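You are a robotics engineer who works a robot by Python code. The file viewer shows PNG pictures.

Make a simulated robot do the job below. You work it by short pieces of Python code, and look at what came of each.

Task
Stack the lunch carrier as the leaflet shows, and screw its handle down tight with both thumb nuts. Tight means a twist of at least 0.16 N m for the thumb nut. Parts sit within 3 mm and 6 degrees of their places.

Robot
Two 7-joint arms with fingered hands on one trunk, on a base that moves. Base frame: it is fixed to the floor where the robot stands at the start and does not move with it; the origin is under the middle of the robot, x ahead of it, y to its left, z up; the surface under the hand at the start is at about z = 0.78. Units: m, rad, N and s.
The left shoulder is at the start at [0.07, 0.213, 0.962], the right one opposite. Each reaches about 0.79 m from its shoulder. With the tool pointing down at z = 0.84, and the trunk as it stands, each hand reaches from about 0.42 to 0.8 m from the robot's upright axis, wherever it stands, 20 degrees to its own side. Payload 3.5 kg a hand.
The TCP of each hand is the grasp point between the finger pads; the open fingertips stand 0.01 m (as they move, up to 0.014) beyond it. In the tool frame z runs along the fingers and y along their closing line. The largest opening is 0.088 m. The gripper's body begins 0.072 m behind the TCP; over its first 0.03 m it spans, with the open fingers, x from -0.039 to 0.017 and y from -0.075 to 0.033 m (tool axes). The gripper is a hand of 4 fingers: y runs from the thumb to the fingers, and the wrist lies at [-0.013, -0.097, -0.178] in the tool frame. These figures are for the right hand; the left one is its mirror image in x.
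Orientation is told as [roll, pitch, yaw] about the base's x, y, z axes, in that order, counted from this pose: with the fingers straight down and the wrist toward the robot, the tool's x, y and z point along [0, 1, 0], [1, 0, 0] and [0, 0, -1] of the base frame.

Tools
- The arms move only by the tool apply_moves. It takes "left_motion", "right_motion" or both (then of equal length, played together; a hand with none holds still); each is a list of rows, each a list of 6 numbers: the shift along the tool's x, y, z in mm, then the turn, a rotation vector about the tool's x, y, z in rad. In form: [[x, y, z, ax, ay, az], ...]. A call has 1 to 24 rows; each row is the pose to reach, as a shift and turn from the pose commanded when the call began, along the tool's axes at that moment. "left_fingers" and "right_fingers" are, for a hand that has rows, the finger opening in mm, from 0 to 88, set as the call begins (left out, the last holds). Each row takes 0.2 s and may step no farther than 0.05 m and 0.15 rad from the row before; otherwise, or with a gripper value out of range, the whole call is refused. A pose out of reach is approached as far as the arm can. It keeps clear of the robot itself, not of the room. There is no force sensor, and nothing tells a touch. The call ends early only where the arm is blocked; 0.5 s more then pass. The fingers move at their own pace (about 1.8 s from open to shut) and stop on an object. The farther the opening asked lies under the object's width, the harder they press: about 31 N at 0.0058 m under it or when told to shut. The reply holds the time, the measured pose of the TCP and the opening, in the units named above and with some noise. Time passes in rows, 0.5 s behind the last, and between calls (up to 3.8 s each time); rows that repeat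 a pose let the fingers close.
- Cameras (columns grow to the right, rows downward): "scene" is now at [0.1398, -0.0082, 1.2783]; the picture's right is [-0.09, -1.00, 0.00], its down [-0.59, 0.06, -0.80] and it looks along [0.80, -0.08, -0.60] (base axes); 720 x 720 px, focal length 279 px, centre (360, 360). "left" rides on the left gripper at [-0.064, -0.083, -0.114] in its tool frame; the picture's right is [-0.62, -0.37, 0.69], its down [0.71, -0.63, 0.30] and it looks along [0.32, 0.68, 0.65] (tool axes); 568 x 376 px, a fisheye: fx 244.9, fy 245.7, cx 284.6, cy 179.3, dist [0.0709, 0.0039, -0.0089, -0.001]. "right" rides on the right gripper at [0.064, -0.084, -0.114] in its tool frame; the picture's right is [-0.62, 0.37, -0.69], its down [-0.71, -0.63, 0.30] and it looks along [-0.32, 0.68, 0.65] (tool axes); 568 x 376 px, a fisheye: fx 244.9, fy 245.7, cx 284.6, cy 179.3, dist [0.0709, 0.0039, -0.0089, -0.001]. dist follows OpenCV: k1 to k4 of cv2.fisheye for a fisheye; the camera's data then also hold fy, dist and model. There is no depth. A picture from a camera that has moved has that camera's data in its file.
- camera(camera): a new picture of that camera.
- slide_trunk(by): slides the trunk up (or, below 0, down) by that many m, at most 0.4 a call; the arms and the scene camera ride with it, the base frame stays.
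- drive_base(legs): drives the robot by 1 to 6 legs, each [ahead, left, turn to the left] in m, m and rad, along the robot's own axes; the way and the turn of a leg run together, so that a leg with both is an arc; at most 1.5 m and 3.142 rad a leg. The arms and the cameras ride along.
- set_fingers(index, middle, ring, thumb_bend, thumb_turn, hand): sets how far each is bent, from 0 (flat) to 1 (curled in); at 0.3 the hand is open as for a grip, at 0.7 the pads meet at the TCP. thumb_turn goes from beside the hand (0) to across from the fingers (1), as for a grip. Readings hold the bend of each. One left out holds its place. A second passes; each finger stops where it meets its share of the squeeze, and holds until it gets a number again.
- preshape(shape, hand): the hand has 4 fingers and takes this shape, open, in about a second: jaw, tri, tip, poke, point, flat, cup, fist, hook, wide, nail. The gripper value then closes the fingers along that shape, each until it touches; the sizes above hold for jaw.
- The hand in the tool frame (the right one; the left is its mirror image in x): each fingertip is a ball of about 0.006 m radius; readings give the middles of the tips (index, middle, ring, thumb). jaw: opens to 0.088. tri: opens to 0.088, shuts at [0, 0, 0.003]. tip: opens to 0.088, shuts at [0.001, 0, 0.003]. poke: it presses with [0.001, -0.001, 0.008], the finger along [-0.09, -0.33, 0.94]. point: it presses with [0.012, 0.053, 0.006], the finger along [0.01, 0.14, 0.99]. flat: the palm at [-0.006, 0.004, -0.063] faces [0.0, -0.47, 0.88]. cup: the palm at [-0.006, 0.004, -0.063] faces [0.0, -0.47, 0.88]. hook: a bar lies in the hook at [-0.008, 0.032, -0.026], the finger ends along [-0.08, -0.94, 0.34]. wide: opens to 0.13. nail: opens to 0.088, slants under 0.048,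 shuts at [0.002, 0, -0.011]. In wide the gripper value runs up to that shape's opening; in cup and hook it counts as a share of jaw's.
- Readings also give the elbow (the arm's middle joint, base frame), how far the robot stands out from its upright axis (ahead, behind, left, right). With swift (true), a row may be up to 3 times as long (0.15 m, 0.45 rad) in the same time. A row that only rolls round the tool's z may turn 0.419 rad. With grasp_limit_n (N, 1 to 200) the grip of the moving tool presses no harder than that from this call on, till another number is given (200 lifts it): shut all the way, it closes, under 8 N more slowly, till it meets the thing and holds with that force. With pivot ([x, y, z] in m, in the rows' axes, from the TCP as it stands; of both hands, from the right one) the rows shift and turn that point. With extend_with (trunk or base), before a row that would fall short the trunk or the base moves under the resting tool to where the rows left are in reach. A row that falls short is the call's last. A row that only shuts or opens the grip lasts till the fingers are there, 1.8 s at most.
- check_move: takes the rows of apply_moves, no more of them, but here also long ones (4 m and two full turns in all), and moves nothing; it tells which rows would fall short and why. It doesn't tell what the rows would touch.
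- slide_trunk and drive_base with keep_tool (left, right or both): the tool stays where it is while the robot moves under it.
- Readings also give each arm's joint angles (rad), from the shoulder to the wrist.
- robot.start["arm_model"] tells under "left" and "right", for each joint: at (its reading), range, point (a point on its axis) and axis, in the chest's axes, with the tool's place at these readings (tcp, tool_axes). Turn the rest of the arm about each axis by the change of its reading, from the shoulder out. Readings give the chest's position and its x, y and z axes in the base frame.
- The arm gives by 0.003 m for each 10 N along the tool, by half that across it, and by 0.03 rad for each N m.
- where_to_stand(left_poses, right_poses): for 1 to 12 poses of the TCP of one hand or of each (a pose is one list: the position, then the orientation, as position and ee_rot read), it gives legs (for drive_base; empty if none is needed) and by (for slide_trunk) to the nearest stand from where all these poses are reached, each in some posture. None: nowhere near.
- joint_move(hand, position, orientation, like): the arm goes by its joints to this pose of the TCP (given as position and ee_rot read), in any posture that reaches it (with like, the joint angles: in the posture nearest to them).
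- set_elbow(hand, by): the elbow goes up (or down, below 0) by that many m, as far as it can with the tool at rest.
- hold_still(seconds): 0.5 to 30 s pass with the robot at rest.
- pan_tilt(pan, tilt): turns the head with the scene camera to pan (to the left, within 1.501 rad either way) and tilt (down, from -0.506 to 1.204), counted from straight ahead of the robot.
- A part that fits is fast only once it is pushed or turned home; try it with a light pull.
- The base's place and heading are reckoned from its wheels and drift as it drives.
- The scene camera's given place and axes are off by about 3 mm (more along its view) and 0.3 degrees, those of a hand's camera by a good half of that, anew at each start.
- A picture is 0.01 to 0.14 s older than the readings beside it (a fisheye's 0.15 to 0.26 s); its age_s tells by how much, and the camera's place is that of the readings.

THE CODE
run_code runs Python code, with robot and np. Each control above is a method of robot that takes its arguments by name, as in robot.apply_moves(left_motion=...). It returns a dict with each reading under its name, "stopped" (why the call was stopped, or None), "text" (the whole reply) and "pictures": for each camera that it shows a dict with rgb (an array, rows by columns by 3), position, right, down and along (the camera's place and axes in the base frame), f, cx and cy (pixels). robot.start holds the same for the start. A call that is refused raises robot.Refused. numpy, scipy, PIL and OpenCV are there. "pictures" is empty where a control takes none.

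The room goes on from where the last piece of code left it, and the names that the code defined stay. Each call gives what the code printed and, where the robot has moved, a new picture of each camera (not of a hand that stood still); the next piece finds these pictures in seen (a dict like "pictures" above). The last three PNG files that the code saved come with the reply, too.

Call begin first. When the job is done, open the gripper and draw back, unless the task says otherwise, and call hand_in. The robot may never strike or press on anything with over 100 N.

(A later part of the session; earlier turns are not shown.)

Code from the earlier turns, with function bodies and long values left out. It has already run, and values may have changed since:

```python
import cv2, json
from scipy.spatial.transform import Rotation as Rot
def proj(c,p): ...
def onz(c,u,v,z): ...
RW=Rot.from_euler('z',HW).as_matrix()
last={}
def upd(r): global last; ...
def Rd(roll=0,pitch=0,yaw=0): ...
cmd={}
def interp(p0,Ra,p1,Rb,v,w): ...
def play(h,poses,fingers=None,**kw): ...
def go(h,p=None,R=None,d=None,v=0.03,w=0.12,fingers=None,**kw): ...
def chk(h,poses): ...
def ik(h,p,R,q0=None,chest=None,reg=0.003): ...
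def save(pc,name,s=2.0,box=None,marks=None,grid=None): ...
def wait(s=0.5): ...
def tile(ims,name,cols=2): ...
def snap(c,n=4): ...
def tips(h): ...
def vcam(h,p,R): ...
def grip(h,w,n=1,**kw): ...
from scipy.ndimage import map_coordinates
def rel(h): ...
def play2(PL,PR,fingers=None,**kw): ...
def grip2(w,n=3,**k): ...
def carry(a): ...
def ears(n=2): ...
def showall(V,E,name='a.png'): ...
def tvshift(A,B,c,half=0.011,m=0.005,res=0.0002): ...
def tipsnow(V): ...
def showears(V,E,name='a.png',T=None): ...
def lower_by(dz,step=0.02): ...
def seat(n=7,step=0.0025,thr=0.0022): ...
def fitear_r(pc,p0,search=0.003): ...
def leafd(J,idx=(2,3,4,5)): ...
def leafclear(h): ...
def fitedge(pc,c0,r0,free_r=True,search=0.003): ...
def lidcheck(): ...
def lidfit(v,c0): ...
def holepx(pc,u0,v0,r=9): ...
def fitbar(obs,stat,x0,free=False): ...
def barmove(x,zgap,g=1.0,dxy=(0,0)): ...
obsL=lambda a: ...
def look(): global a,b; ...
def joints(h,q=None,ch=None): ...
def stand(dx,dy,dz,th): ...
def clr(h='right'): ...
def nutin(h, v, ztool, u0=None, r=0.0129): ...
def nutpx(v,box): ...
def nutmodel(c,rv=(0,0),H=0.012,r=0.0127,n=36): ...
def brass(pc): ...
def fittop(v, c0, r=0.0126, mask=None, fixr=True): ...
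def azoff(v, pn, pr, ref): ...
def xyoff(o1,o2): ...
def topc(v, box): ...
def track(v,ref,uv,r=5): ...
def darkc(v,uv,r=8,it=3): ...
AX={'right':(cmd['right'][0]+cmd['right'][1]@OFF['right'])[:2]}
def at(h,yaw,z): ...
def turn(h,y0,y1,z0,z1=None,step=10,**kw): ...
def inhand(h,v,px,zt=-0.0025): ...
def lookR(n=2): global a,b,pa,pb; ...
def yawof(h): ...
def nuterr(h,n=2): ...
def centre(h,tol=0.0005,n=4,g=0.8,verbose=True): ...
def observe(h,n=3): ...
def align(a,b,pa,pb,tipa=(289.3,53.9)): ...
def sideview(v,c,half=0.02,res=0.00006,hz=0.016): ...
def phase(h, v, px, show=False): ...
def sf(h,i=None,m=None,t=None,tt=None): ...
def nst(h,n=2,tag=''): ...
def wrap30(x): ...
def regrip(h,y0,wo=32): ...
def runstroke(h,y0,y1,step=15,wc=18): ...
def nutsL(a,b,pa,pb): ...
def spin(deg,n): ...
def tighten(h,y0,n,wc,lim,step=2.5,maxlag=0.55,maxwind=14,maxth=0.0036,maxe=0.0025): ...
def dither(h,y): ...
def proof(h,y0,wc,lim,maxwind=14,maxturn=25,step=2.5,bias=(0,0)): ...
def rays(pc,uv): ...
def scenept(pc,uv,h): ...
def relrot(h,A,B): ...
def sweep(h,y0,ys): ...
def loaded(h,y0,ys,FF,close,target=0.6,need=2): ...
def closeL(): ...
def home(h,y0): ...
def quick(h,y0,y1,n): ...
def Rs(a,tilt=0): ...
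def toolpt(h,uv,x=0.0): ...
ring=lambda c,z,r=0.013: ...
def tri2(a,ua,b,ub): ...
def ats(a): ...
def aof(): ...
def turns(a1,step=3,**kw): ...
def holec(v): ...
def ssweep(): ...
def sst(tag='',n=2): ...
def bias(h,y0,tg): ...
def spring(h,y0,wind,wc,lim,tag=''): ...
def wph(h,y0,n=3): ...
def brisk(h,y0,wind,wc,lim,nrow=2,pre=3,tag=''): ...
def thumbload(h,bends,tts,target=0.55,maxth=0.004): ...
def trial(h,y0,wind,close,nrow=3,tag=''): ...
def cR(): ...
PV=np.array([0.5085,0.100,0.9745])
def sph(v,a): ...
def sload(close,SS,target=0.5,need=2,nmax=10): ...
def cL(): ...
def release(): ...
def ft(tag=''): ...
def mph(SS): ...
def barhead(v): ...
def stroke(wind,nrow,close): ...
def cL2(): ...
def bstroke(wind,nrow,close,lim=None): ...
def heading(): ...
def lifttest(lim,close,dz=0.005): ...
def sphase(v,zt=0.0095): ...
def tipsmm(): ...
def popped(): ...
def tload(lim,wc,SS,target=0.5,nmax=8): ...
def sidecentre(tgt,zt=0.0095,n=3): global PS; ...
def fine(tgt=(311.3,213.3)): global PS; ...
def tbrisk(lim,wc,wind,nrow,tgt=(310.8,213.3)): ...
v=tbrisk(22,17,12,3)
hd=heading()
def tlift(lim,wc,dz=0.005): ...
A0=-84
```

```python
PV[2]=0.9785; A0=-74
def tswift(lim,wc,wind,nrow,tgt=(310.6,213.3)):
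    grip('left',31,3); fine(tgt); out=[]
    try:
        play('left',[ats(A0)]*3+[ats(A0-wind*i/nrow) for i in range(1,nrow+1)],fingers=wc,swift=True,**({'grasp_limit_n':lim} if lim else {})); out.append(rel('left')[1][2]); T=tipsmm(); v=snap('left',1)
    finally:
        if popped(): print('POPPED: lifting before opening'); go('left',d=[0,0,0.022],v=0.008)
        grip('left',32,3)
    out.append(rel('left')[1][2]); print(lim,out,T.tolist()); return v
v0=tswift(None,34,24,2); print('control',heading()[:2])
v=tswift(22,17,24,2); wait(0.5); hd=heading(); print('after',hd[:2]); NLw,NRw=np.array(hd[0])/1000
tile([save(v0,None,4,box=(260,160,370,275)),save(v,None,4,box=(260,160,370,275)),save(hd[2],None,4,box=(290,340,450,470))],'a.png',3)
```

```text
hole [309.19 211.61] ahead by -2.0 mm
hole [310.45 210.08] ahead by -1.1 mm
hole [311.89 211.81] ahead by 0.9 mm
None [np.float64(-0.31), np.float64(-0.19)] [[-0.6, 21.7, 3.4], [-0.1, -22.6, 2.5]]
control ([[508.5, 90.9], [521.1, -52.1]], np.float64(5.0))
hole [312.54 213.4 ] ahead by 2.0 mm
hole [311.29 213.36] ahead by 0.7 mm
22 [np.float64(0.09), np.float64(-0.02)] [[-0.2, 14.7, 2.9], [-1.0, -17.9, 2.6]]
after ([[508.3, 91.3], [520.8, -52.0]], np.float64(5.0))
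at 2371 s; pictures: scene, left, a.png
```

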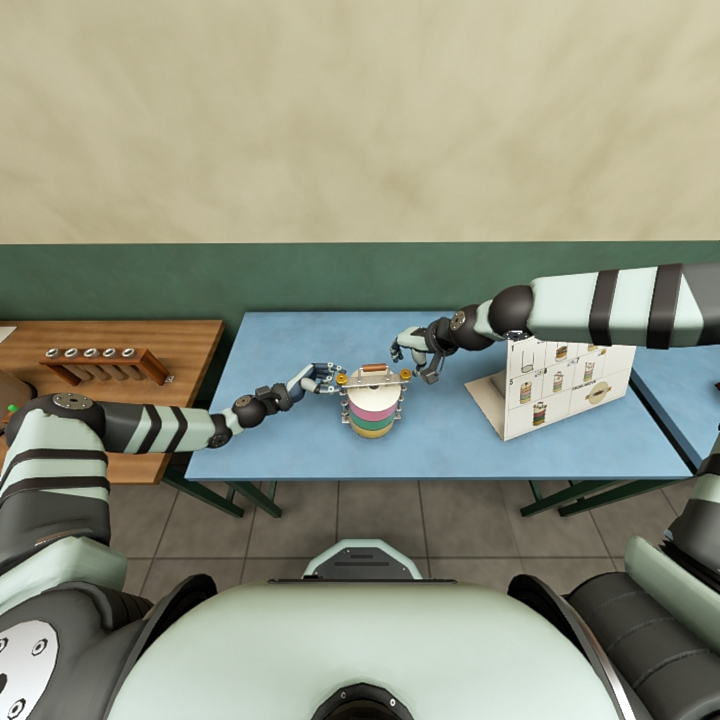

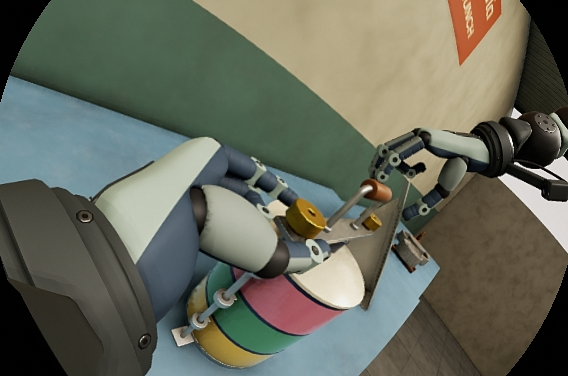

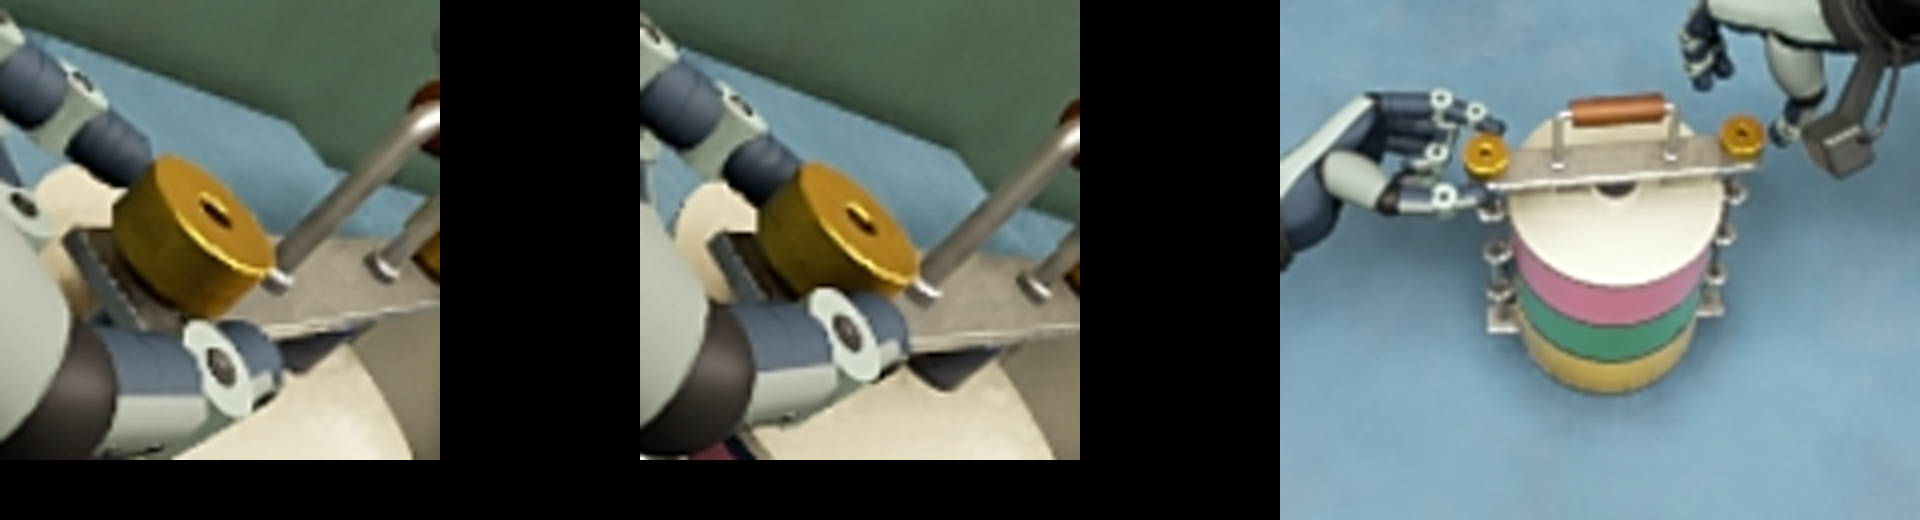

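```python
def Rr_(a):
    a=np.radians(a); z=np.array([np.cos(a),np.sin(a),0]); x=np.array([0,0,1.]); return np.c_[x,np.cross(z,x),z]
grip('left',38,2)
r='right'; print(cmd[r][0],yawof(r))
W1=(np.array([0.50,-0.075,1.09]),Rd(0,0,0)); W2=(np.array([0.505,-0.075,1.08]),Rr_(80)); W3=(np.array([0.518,-0.068,0.979]),Rr_(88)); W4=(np.array([0.521,-0.051,0.979]),Rr_(102))
path=interp(*cmd[r],cmd[r][0]+[0,0,0.05],cmd[r][1],0.03,0.12); path+=interp(*path[-1],*W1,0.03,0.12); path+=interp(*W1,*W2,0.03,0.11); path+=interp(*W2,*W3,0.02,0.1); path+=interp(*W3,*W4,0.02,0.1)
q=np.array(last['right_joint angles'])
for k,(p,R) in enumerate(path):
    q,e=ik(r,p,R,q); J=joints(r,q)
    if k%3==0 or k==len(path)-1: print(k,p.round(3),'err %.4f'%e,'elbow',J[3].round(2),'wrist',J[5].round(3),'leaf',leafd(J),q.round(2))
print(chk(r,path[:24])[:200])
```

```text
[ 0.5223 -0.0479  1.0178] 40.0
0 [ 0.522 -0.048  1.043] err 0.0000 elbow [ 0.29 -0.3   1.38] wrist [ 0.456 -0.12   1.221] leaf 0.242 [ 2.4   0.55  0.7   2.02  0.44 -0.04 -0.82]
3 [ 0.515 -0.057  1.075] err 0.0000 elbow [ 0.27 -0.29  1.4 ] wrist [ 0.434 -0.112  1.253] leaf 0.269 [ 2.52  0.52  0.73  2.09  0.59 -0.01 -0.52]
6 [ 0.504 -0.07   1.086] err 0.0000 elbow [ 0.26 -0.27  1.43] wrist [ 0.409 -0.094  1.264] leaf 0.29 [ 2.6   0.42  0.76  2.16  0.78  0.03 -0.08]
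9 [ 0.501 -0.075  1.089] err 0.0000 elbow [ 0.25 -0.3   1.41] wrist [ 0.4   -0.122  1.258] leaf 0.278 [2.6  0.56 0.74 2.23 0.74 0.1  0.06]
12 [ 0.502 -0.075  1.087] err 0.0000 elbow [ 0.24 -0.37  1.36] wrist [ 0.395 -0.169  1.231] leaf 0.247 [ 2.54  0.84  0.7   2.28  0.54  0.2  -0.02]
15 [ 0.503 -0.075  1.085] err 0.0000 elbow [ 0.22 -0.42  1.3 ] wrist [ 0.389 -0.205  1.191] leaf 0.219 [ 2.41  1.09  0.65  2.3   0.28  0.25 -0.16]
18 [ 0.504 -0.075  1.083] err 0.0000 elbow [ 0.21 -0.44  1.25] wrist [ 0.384 -0.228  1.141] leaf 0.198 [ 2.2   1.24  0.62  2.29 -0.09  0.21 -0.29]
21 [ 0.505 -0.075  1.081] err 0.0000 elbow [ 0.22 -0.44  1.22] wrist [ 0.38  -0.235  1.086] leaf 0.185 [ 1.89  1.22  0.63  2.22 -0.55  0.13 -0.34]
24 [ 0.509 -0.073  1.046] err 0.0000 elbow [ 0.25 -0.42  1.19] wrist [ 0.39  -0.237  1.034] leaf 0.163 [ 1.66  1.1   0.65  2.07 -0.8   0.02 -0.33]
27 [ 0.516 -0.069  0.996] err 0.0000 elbow [ 0.28 -0.4   1.16] wrist [ 0.409 -0.241  0.983] leaf 0.138 [ 1.49  0.98  0.68  1.87 -0.91 -0.1  -0.29]
30 [ 0.52  -0.057  0.979] err 0.0000 elbow [ 0.3  -0.38  1.15] wrist [ 0.446 -0.245  0.967] leaf 0.104 [ 1.44  0.88  0.7   1.66 -0.91 -0.31 -0.16]
31 [ 0.521 -0.051  0.979] err 0.0000 elbow [ 0.31 -0.37  1.15] wrist [ 0.463 -0.245  0.967] leaf 0.092 [ 1.44  0.84  0.72  1.58 -0.91 -0.4  -0.11]
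every row is in reach
right fingertips at the last pose, as now bent (base frame): [[0.683, -0.085, 1.07], [0.683, -0.085, 1.055], [0.629, -0.108, 1.042], [0.641, -0.058, 1.064]]
at 2372 s; pictures: scene, left
```

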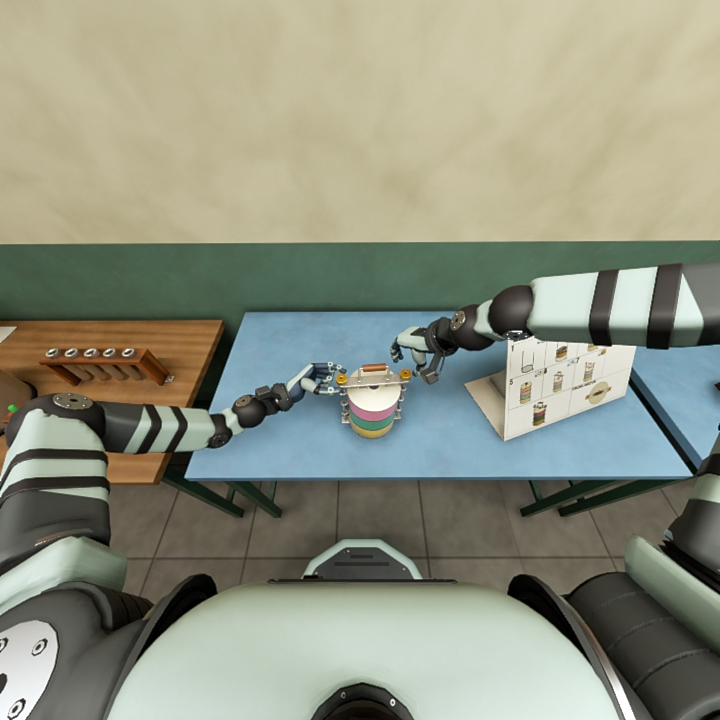

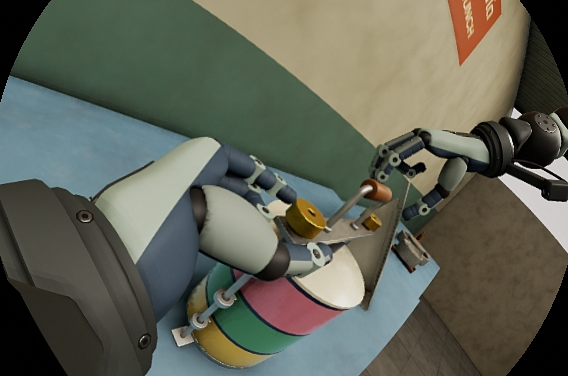

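```python
play(r,path[:22]); go(r,*W2); clr(r)
upd(robot.preshape(shape='tip',hand='right')); grip(r,42,6,grasp_limit_n=16); print((np.array(last['right_fingertips'])*1000).round(1).tolist())
go(r,p=[0.518,-0.082,1.06],R=Rr_(86),v=0.015); go(r,p=[0.518,-0.082,0.979],v=0.015); clr(r); wait(0.7)
vr=snap('right',3); vs=snap('scene',4); vl=snap('left',3); NR=np.array([0.5215,-0.0475,0.981])
tile([save(vr,None,5,box=(170,150,340,300),marks=[ring(NR,0.987),tips(r)[[0,3]]],grid=20),save(vs,None,4,box=(300,320,540,480))],'a.png',2); print(rel(r))
```

```text
tcp [ 0.505 -0.075  1.08 ] elbow [ 0.232 -0.431  1.207] leaf 0.183 handle 0.206 chest z 1.203
[[0.4, 24.9, 4.1], [-8.5, -2.9, -38.6], [-21.7, -5.9, -45.4], [0.4, -28.1, 2.1]]
tcp [ 0.519 -0.082  0.978] elbow [ 0.279 -0.398  1.157] leaf 0.128 handle 0.209 chest z 1.203
(array([ 0.8, -0.2, -0.6]), array([ 0.25,  0.15, -0.24]))
at 2385 s; pictures: scene, right, a.png
```

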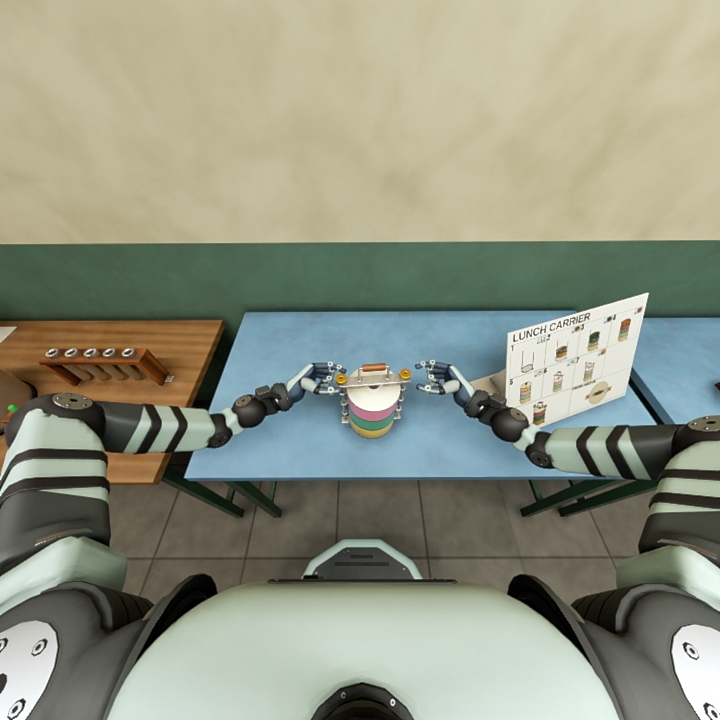

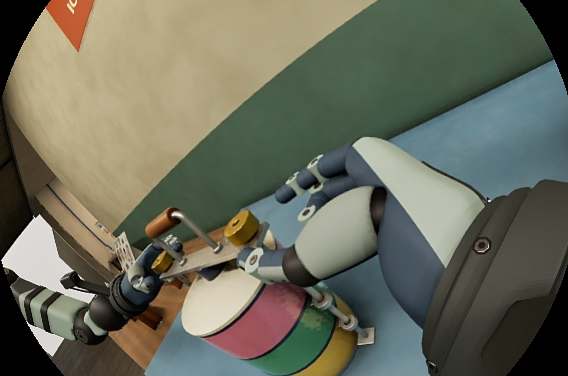

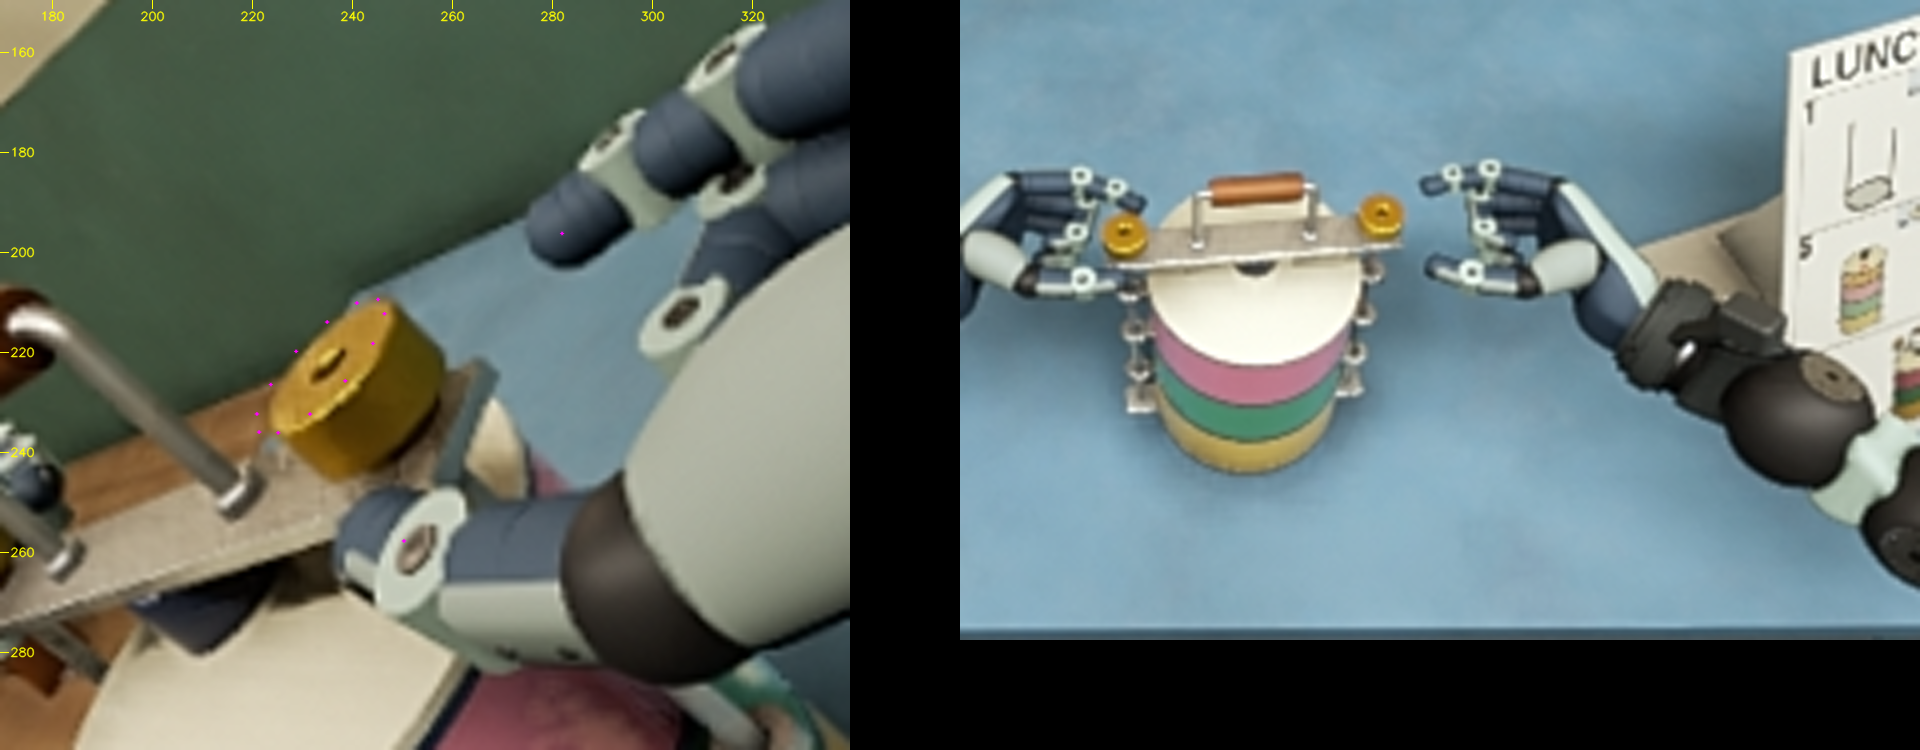

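```python
H,e=tri2(vr,(234.8,222.3),vs,(404.9,372.8)); I,e2=tri2(vr,(282.2,195.5),vs,(417.5,365.9)); T,e3=tri2(vr,(245.8,256),vs,(418.9,386.4))
Rr=cmd[r][1]; d=H-(I+T)/2; print(H,I,T,e,e2,e3); print('nut minus mid-tips, tool axes',(Rr.T@d*1000).round(1)); print(tips(r)[[0,3]],onz(vr,234.8,222.3,0.987))
```

```text
[ 0.52   -0.0516  0.9879] [ 0.5429 -0.0832  0.9812] [ 0.4883 -0.0799  0.9828] 0.35464275979405646 2.175823243288619 1.0034985823860407
nut minus mid-tips, tool axes [ 5.9  2.3 30.1]
[[ 0.544  -0.08    0.9787]
 [ 0.491  -0.0781  0.9789]] [ 0.521  -0.0497  0.987 ]
at 2385 s; pictures: none, as the robot has not moved
```

```python
PR=np.array([0.5205,-0.0505,0.9785]); B0=98
def atr(a):
    R=Rr_(a); return PR-R@np.array([0,0,0.003]),R
def bof():
    z=cmd['right'][1][:,2]; return np.degrees(np.arctan2(z[1],z[0]))
def turnr(a1,step=3,**kw):
    a0=bof(); n=int(max(1,np.ceil(abs(a1-a0)/step))); return play('right',[atr(a0+(a1-a0)*i/n) for i in range(1,n+1)],**kw)
go(r,*atr(88),v=0.008); turnr(B0); clr(r); grip(r,33,3); wait(0.7)
vr=snap('right',3); vs=snap('scene',6); PSR=darkc(vr,(258.7,213.8),6); print(PSR,rel(r),(np.array(last['right_fingertips'])[[0,3]]*1000).round(1).tolist())
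tile([save(vr,None,7,box=(205,165,315,275),marks=[PSR,tips(r)[[0,3]]],grid=10),save(vs,None,10,box=(375,345,450,410))],'a.png',2)
```

```text
tcp [ 0.521 -0.054  0.978] elbow [ 0.301 -0.379  1.156] leaf 0.105 handle 0.186 chest z 1.202
[260.39 214.33] (array([-0.4, -0.6,  0. ]), array([-0.02,  0.23, -0.32])) [[-0.2, 21.9, 4.0], [-0.2, -23.5, 3.4]]
at 2389 s; pictures: scene, right, a.png
```

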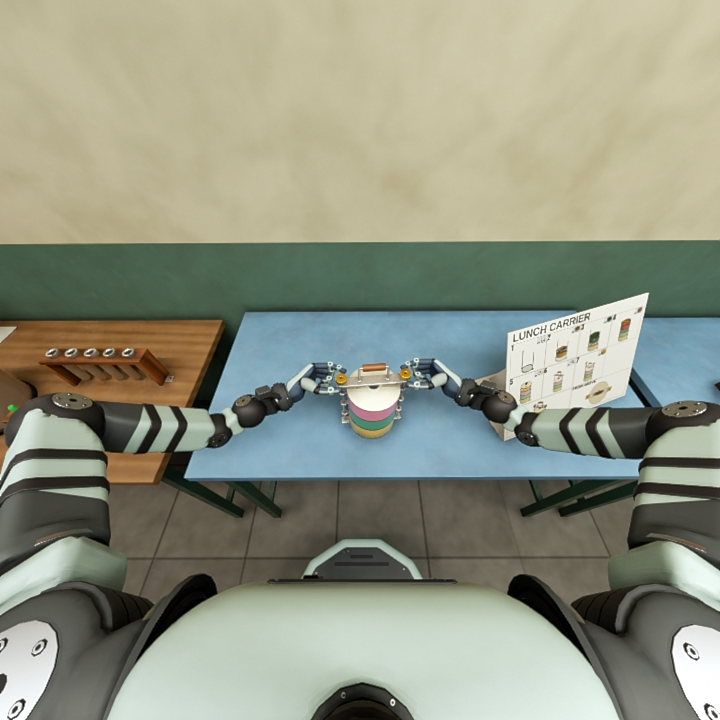

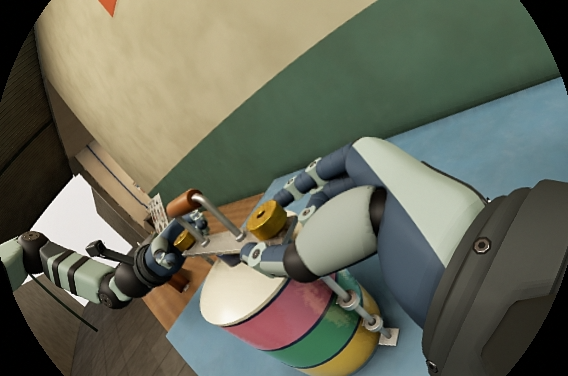

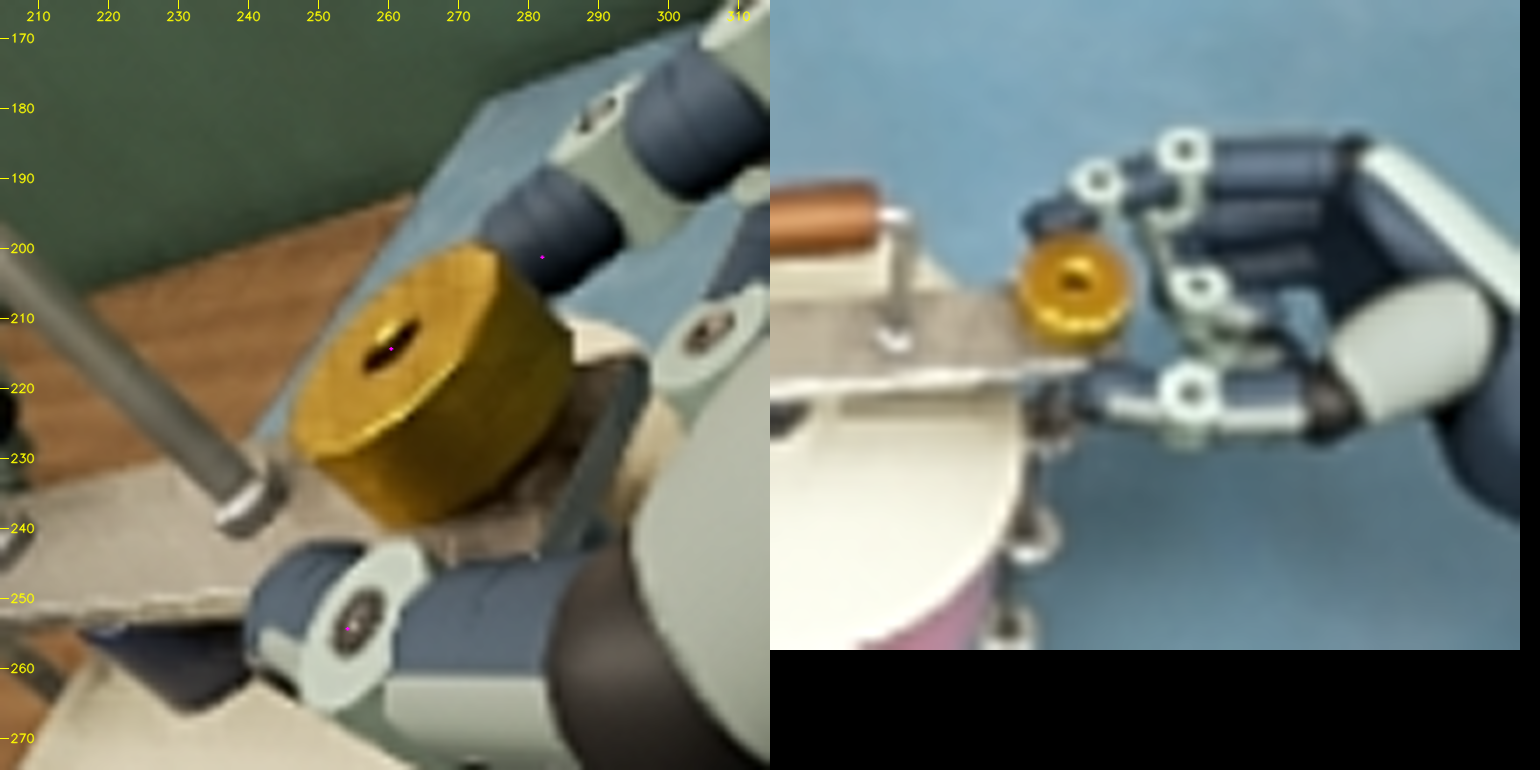

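```python
PR[:2]-=0.0005*Rr_(B0)[:2,2]; AX['right']=PR[:2].copy(); AX['left']=PV[:2].copy()
def rphase(v,a,zt=0.009):
    try:
        px=darkc(v,PSR,6); vv=dict(vcam('right',np.zeros(3),Rr_(90))); vv['rgb']=v['rgb']
        c=onz(vv,px[0],px[1],zt); d=(c-np.array(vv['position']))[:2]; az=np.arctan2(d[1],d[0])
        g=cv2.GaussianBlur(v['rgb'].astype(np.float32),(0,0),0.5); B=(g[...,0]+g[...,1])/2-g[...,2]
        rr=np.arange(0.008,0.0185,0.0001); TH=[];RR=[]
        for th in az+np.radians(np.arange(-88,89,1.5)):
            uv=proj(vv,np.c_[c[0]+rr*np.cos(th),c[1]+rr*np.sin(th),0*rr+zt]); s=map_coordinates(B,[uv[:,1],uv[:,0]],order=3,prefilter=False)
            if s[:8].min()<40 or s[-8:].mean()>s[:8].mean()-35: continue
            gr=np.clip(-np.gradient(s),0,None)**2; TH.append(th); RR.append((gr*rr).sum()/gr.sum())
        TH,RR=map(np.array,(TH,RR))
        A=np.c_[np.ones(len(TH)),np.cos(TH),np.sin(TH),np.cos(2*TH),np.sin(2*TH),np.cos(3*TH),np.sin(3*TH),np.cos(12*TH),np.sin(12*TH)]; w=np.ones(len(TH)); reg=np.diag([1e-3,.02,.02,.1,.1,.2,.2,0,0])
        for _ in range(4):
            x=np.linalg.solve((A*w[:,None]).T@A+reg**2,(A*w[:,None]).T@(RR-0.0128)); r_=RR-0.0128-A@x; w=1/(1+(r_/0.0002)**2)
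        return (np.degrees(np.arctan2(x[-1],x[-2]))/12+a-90)%30,np.hypot(x[-1],x[-2])*1000
    except Exception: return np.nan,0
BS=B0-2.5*np.arange(1,8)
def rsweep():
    turnr(B0+2,5); turnr(B0); wait(0.5); out=[]
    for a in BS:
        play('right',[atr(a)]); wait(0.5); v=snap('right',2); out.append((rel('right')[1][2],v))
    return out
def rmph(SS):
    z=np.array([am*np.exp(12j*np.radians(p)) for S in SS for k,a in enumerate(BS) for p,am in [rphase(S[k][1],a)] if am>0]); m=z.mean()
    return round(np.degrees(np.angle(m))/12%30,1),round(np.degrees(np.std((z/m).imag)/np.sqrt(len(z)))/12,2)
def rtips(): return (np.array(last['right_fingertips'])[[0,3]]*1000).round(1)
def rpop():
    T=rtips(); return T[0,1]-T[1,1]<25.5
def rfine(tgt=(259.2,214.0)):
    global PSR
    turnr(B0+2,5); turnr(B0)
    for i in range(4):
        wait(0.6); PSR=darkc(snap('right',2),(259,214),6); d=PSR-np.array(tgt); dz=d@np.array([-0.96,0.28])/0.93; print('hole',PSR,'ahead by %.1f mm'%dz)
        if abs(dz)<0.9: break
        PR[:2]+=np.clip(dz*0.7,-2.5,2.5)*0.001*Rr_(B0)[:2,2]; play('right',[atr(B0)])
def rload(lim,wc,SS,target=0.6):
    grip(r,31,3); rfine(); ims=[snap(r,1)]; rec=[]; bad=lambda T: rpop() or T[:,0].max()>6.5 or T[1,0]<-2.5
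    try:
        grip(r,wc,4,grasp_limit_n=lim); print('shut',rtips().tolist(),rel(r))
        for k,a in enumerate(BS):
            if bad(rtips()): print('stop',rtips().tolist()); break
            play(r,[atr(a)]); r1=rel(r)[1][2]
            if bad(rtips()): print('stop',rtips().tolist()); break
            wait(0.5); v=snap(r,1); ims.append(v); b=np.mean([S[k][0] for S in SS]); px=darkc(v,PSR,6)
            cam=np.mean([relrot(r,S[k][1],v)[0] for S in SS],0); rec.append(cam[2])
            print('turn %4.1f give cam'%(B0-a),cam.round(2),'read %.2f (first %.2f) -> %.2f N m'%(rel(r)[1][2]-b,r1-b,np.radians(cam[2])/0.03),'ph %.1f (a%.2f)'%rphase(v,a),'px',px,rtips().tolist())
            if len(rec)>=2 and np.mean(rec[-2:])>target: print('enough twist'); break
            if px[0]<254.5: print('nut moves out'); break
    finally:
        if rpop(): print('POPPED: lifting before opening'); go(r,d=[0,0,0.022],v=0.008)
        grip(r,32,3)
    wait(0.5); ims.append(snap(r,2)); tile([save(v,None,4,box=(213,168,303,268)) for v in ims],'a.png',5)
turns(-86); grip('left',21,4,grasp_limit_n=9); print(tipsmm().tolist())
grip(r,38,2); U1=rsweep(); U2=rsweep(); print('nut',rmph([U1]),rmph([U2])); print(np.round([[S[k][0] for k in range(len(BS))] for S in (U1,U2)],2))
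rload(16,19,(U1,U2))
grip(r,38,2); U3=rsweep(); print('nut after',rmph([U3]),heading()[:2])
```

```text
[[-0.1, 16.7, 2.7], [-0.4, -16.3, 2.6]]
nut (np.float64(20.6), np.float64(0.61)) (np.float64(20.1), np.float64(0.23))
[[ 0.   -0.19 -0.21 -0.01  0.2  -0.11  0.1 ]
 [ 0.    0.15 -0.1  -0.01 -0.08 -0.05 -0.01]]
hole [258.25 215.72] ahead by 1.5 mm
hole [260.46 214.45] ahead by -1.2 mm
hole [257.5  215.11] ahead by 2.1 mm
hole [261.1  215.04] ahead by -1.6 mm
shut [[2.5, 16.8, 2.8], [-0.4, -16.3, 2.6]] (array([ 1.3, -1. ,  0. ]), array([0.11, 0.13, 0.19]))
turn  2.5 give cam [0.05 0.01 0.12] read 0.17 (first 0.17) -> 0.07 N m ph 22.8 (a0.13) px [259.02 214.84] [[2.5, 16.8, 2.8], [-0.4, -16.3, 2.6]]
turn  5.0 give cam [-0.01 -0.21  0.13] read 0.17 (first 0.11) -> 0.07 N m ph 20.2 (a0.13) px [258.29 214.48] [[1.4, 16.7, 2.6], [1.4, -16.6, 2.5]]
turn  7.5 give cam [-0.01 -0.05  0.26] read 0.34 (first 0.34) -> 0.15 N m ph 20.9 (a0.10) px [257.8  214.76] [[2.5, 15.6, 2.6], [1.4, -16.6, 2.5]]
turn 10.0 give cam [-0.06 -0.39  0.31] read 0.29 (first 0.29) -> 0.18 N m ph 20.0 (a0.10) px [257.93 214.59] [[1.9, 17.1, 2.9], [1.2, -15.3, 1.5]]
turn 12.5 give cam [ 0.02 -0.28  0.19] read 0.14 (first 0.14) -> 0.11 N m ph 19.1 (a0.07) px [257.41 214.82] [[1.8, 16.2, 3.0], [1.2, -15.3, 1.5]]
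turn 15.0 give cam [ 0.08 -0.32  0.27] read 0.32 (first 0.32) -> 0.16 N m ph 22.0 (a0.12) px [256.84 214.56] [[1.8, 16.2, 3.0], [2.0, -15.4, 2.2]]
turn 17.5 give cam [ 0.08 -0.18  0.22] read 0.29 (first 0.29) -> 0.13 N m ph 20.2 (a0.09) px [256.74 214.33] [[1.7, 17.9, 3.1], [2.0, -15.4, 2.2]]
nut after (np.float64(20.9), np.float64(0.61)) ([[509.1, 91.4], [522.0, -51.7]], np.float64(5.1))
at 2447 s; pictures: scene, right, left, a.png
```

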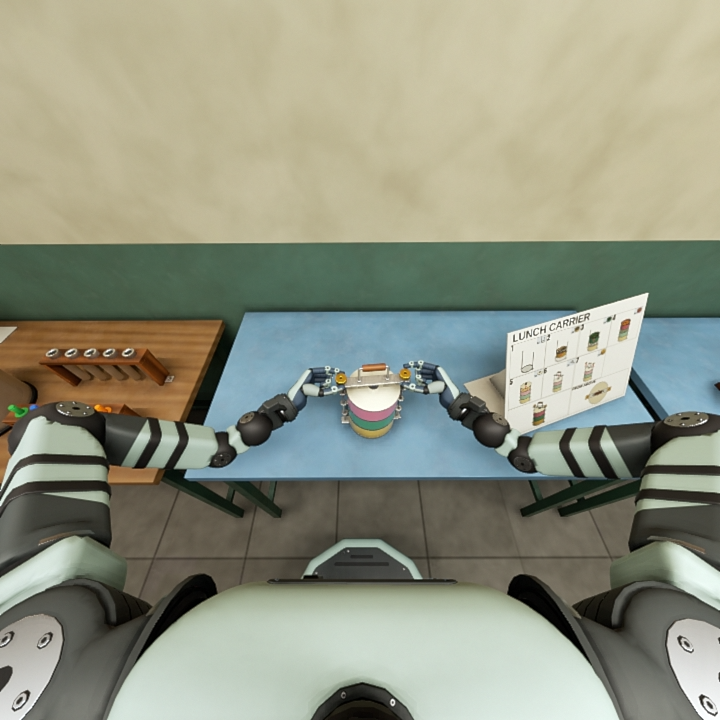

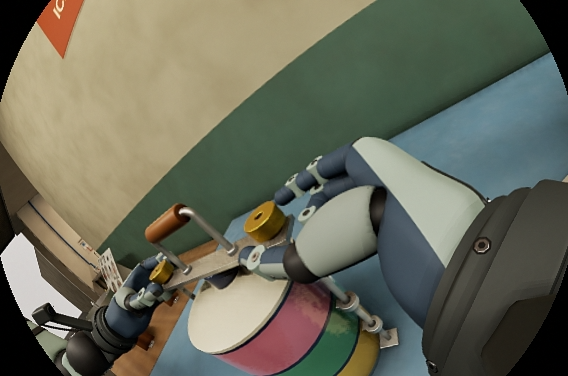

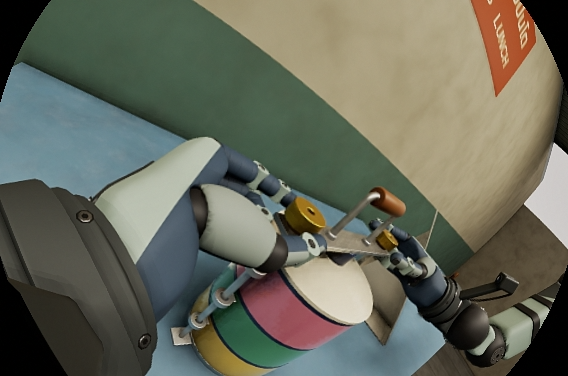

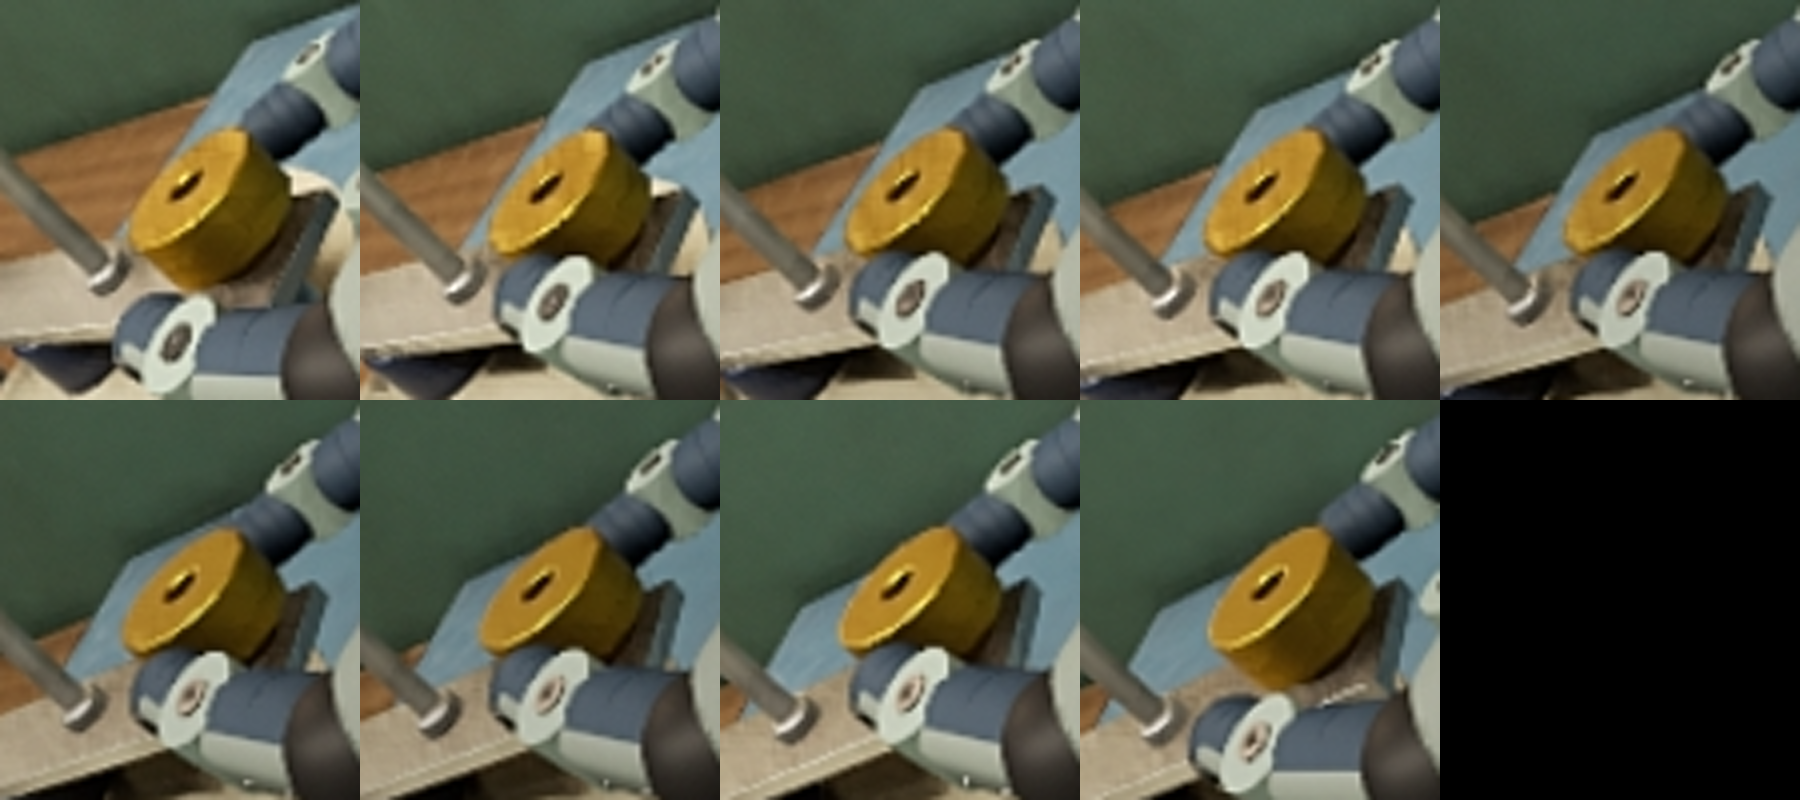

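```python
PR[2]=0.9776; B0=100
def rfine(tgt=(259.3,213.2)):
    global PSR
    turnr(B0)
    for i in range(4):
        wait(0.6); PSR=darkc(snap('right',2),(259,213.5),6); d=PSR-np.array(tgt); dz=d@np.array([-0.96,0.28])/0.93; print('hole',PSR,'ahead by %.1f mm'%dz)
        if -1.6<dz<0.6: break
        PR[:2]+=np.clip((dz+0.5)*0.45,-2,2)*0.001*Rr_(B0)[:2,2]; play('right',[atr(B0)])
def rswift(lim,wc,wind,nrow):
    grip(r,31,3); rfine(); out=[]
    try:
        play(r,[atr(B0)]*3+[atr(B0-wind*i/nrow) for i in range(1,nrow+1)],fingers=wc,swift=True,**({'grasp_limit_n':lim} if lim else {})); out.append(rel(r)[1][2]); T=rtips(); v=snap(r,1)
    finally:
        if rpop(): print('POPPED: lifting before opening'); go(r,d=[0,0,0.022],v=0.008)
        grip(r,32,3)
    out.append(rel(r)[1][2]); print(lim,out,T.tolist()); return v
v0=rswift(None,34,20,2); v0=rswift(None,34,20,2); clr(r)
v=rswift(23,17,20,2); B0=98
grip(r,38,2); U4=rsweep(); print('nut after',rmph([U4]),heading()[:2])
tile([save(x,None,5,box=(213,168,303,268)) for x in (v0,v)],'a.png',2)
```

```text
hole [258.4 214.2] ahead by 1.2 mm
hole [258.17 213.51] ahead by 1.3 mm
hole [258.21 213.5 ] ahead by 1.2 mm
hole [259.72 213.31] ahead by -0.4 mm
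None [np.float64(-0.37), np.float64(-0.2)] [[0.3, 22.9, 5.0], [-0.4, -23.3, 2.9]]
hole [260.19 212.92] ahead by -1.0 mm
None [np.float64(-0.2), np.float64(-0.26)] [[0.0, 23.3, 3.9], [0.0, -22.6, 3.4]]
tcp [ 0.521 -0.051  0.978] elbow [ 0.291 -0.384  1.143] leaf 0.164 handle 0.178 chest z 1.201
hole [260.67 212.6 ] ahead by -1.6 mm
23 [np.float64(0.26), np.float64(0.09)] [[-0.3, 16.8, 4.8], [-0.5, -13.8, 1.9]]
nut after (np.float64(20.9), np.float64(0.45)) ([[509.1, 91.9], [522.7, -52.2]], np.float64(5.4))
at 2479 s; pictures: scene, a.png
```

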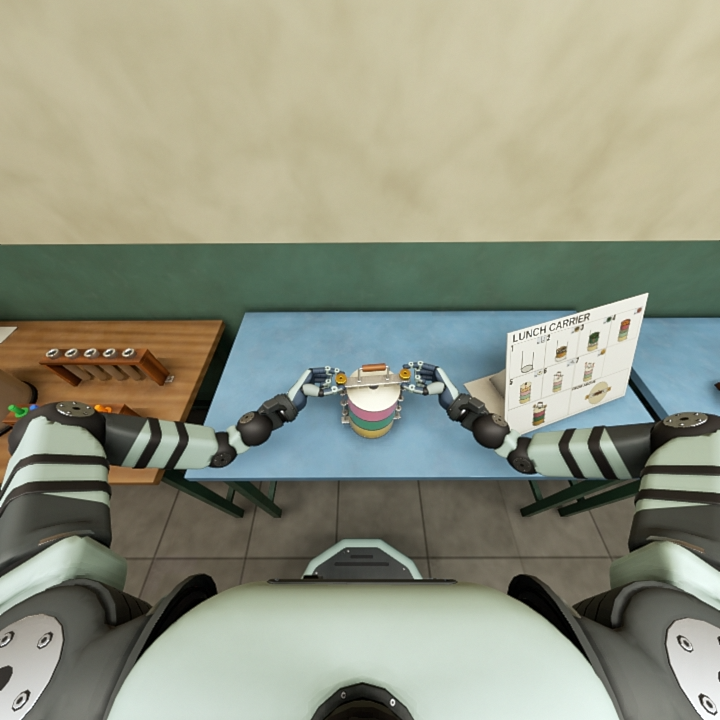

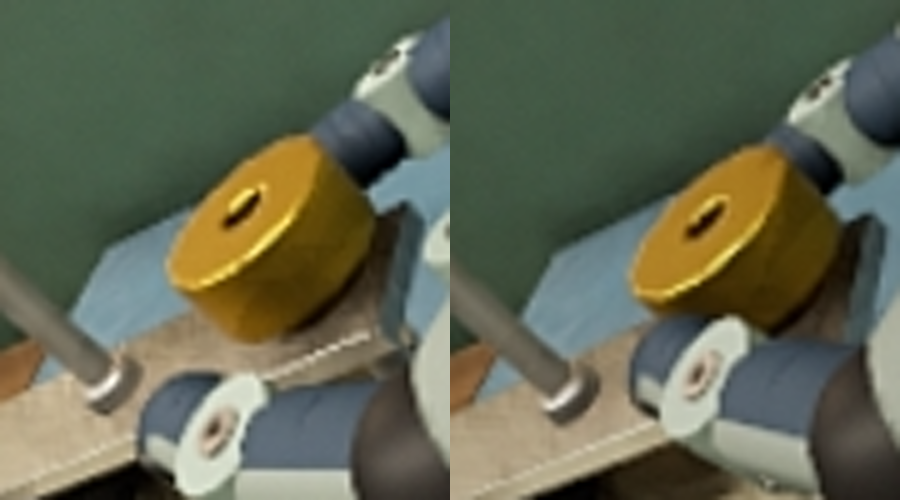

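```python
for k,x in list(globals().items()):
    try:
        if k.startswith('_'): continue
        a=np.array(list(x.values()) if isinstance(x,dict) else x,float)
        if 2<=a.size<=8 and a.ndim>=1 and (np.abs(a.reshape(-1,a.shape[-1])[:,0]-0.511)<0.006).all() and a.shape[-1] in (2,3): print(k,a.round(4).tolist())
    except Exception: pass
print(RW.round(4))
```

```text
tl [0.5106, 0.0945, 0.9795]
tp [[0.5102, 0.0947, 0.9793], [0.5095, -0.0503, 0.9799]]
t [0.5137, 0.1153]
cf [0.51, 0.0235, 0.838]
tL [0.5122, 0.0952, 0.9795]
tR [0.511, -0.0508, 0.9795]
TIP [[0.5095, 0.0938, 0.9795], [0.5115, -0.0534, 0.9795]]
E [[0.5106, 0.0942, 0.9804], [0.5108, -0.0522, 0.9802]]
TL [0.51, 0.0942, 0.9795]
TR [0.512, -0.0512, 0.9795]
tr [0.5151, -0.055, 0.9795]
KN [0.511, 0.0214, 0.966]
HND [[0.511, -0.02, 1.02], [0.511, 0.06, 1.02]]
NT [0.5072, 0.1025, 1.0095]
ca [0.5065, 0.1019, 1.0089]
cb [0.5072, 0.1031, 1.0099]
ROD_b [0.5082, 0.1031, 0.972]
FOOT [0.5076, 0.0615, 0.97]
NL [0.509, 0.101, 0.981]
fL [0.5064, 0.0724, 0.9743]
C [0.5085, 0.099, 0.9828]
PV [0.5107, 0.0924, 0.9785]
PLn [0.509, 0.101]
NLw [0.5083, 0.0913]
[[ 0.8978  0.4404  0.    ]
 [-0.4404  0.8978 -0.    ]
 [-0.      0.      1.    ]]
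at 2479 s; pictures: none, as the robot has not moved
```

```python
B0=94; grip(r,31,3); rfine(); grip(r,20,4,grasp_limit_n=12); print(rtips().tolist(),tipsmm().tolist())
grip('left',20,2,grasp_limit_n=12)
cL_=cmd['left'][0]+0.003*cmd['left'][1][:,2]; cR_=cmd[r][0]+0.003*cmd[r][1][:,2]; C=(cL_+cR_)/2; n=6; PP={}
for hh in ('left','right'):
    p0_,Ra_=cmd[hh]; PP[hh]=[]
    for i in range(1,n+1):
        Qm=Rot.from_euler('z',-5.4*i/n,degrees=True).as_matrix(); PP[hh].append((C+Qm@(p0_-C)+np.array([-0.003,-0.0005,0])*i/n,Qm@Ra_))
play2(PP['left'],PP['right']); wait(0.5); print(rel('left'),rel(r),rtips().tolist(),tipsmm().tolist())
grip2(36,4); wait(0.7); NLw=np.array([0.511,0.091]); NRw=np.array([0.511,-0.052]); hd=heading(); print(hd[:2])
vl=snap('left',3); vr=snap('right',3); pl=darkc(vl,(311,213),6); pr=darkc(vr,(259,213.5),6)
print(pl,pr,onz(vl,*pl,0.987),onz(vr,*pr,0.987)); save(hd[2],'a.png',6,box=(290,340,450,470))
```

```text
hole [260.33 213.23] ahead by -1.1 mm
[[0.5, 15.9, 2.2], [0.5, -16.9, 1.5]] [[-0.8, 17.3, 4.0], [0.6, -17.5, 2.5]]
(array([-1.7,  0.7, -0.5]), array([-0.01, -0.06, -0.15])) (array([ 2.5, -0.2,  0.9]), array([ 0.36, -0.01,  0.14])) [[-0.6, 16.4, 2.9], [0.3, -16.2, 2.2]] [[0.7, 17.4, 3.9], [1.0, -20.1, 3.3]]
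([[509.2, 90.4], [513.1, -53.4]], np.float64(1.5))
[312.31 214.67] [262.56 211.55] [0.5079 0.0948 0.987 ] [ 0.5099 -0.0511  0.987 ]
at 2491 s; pictures: scene, right, left, a.png
```

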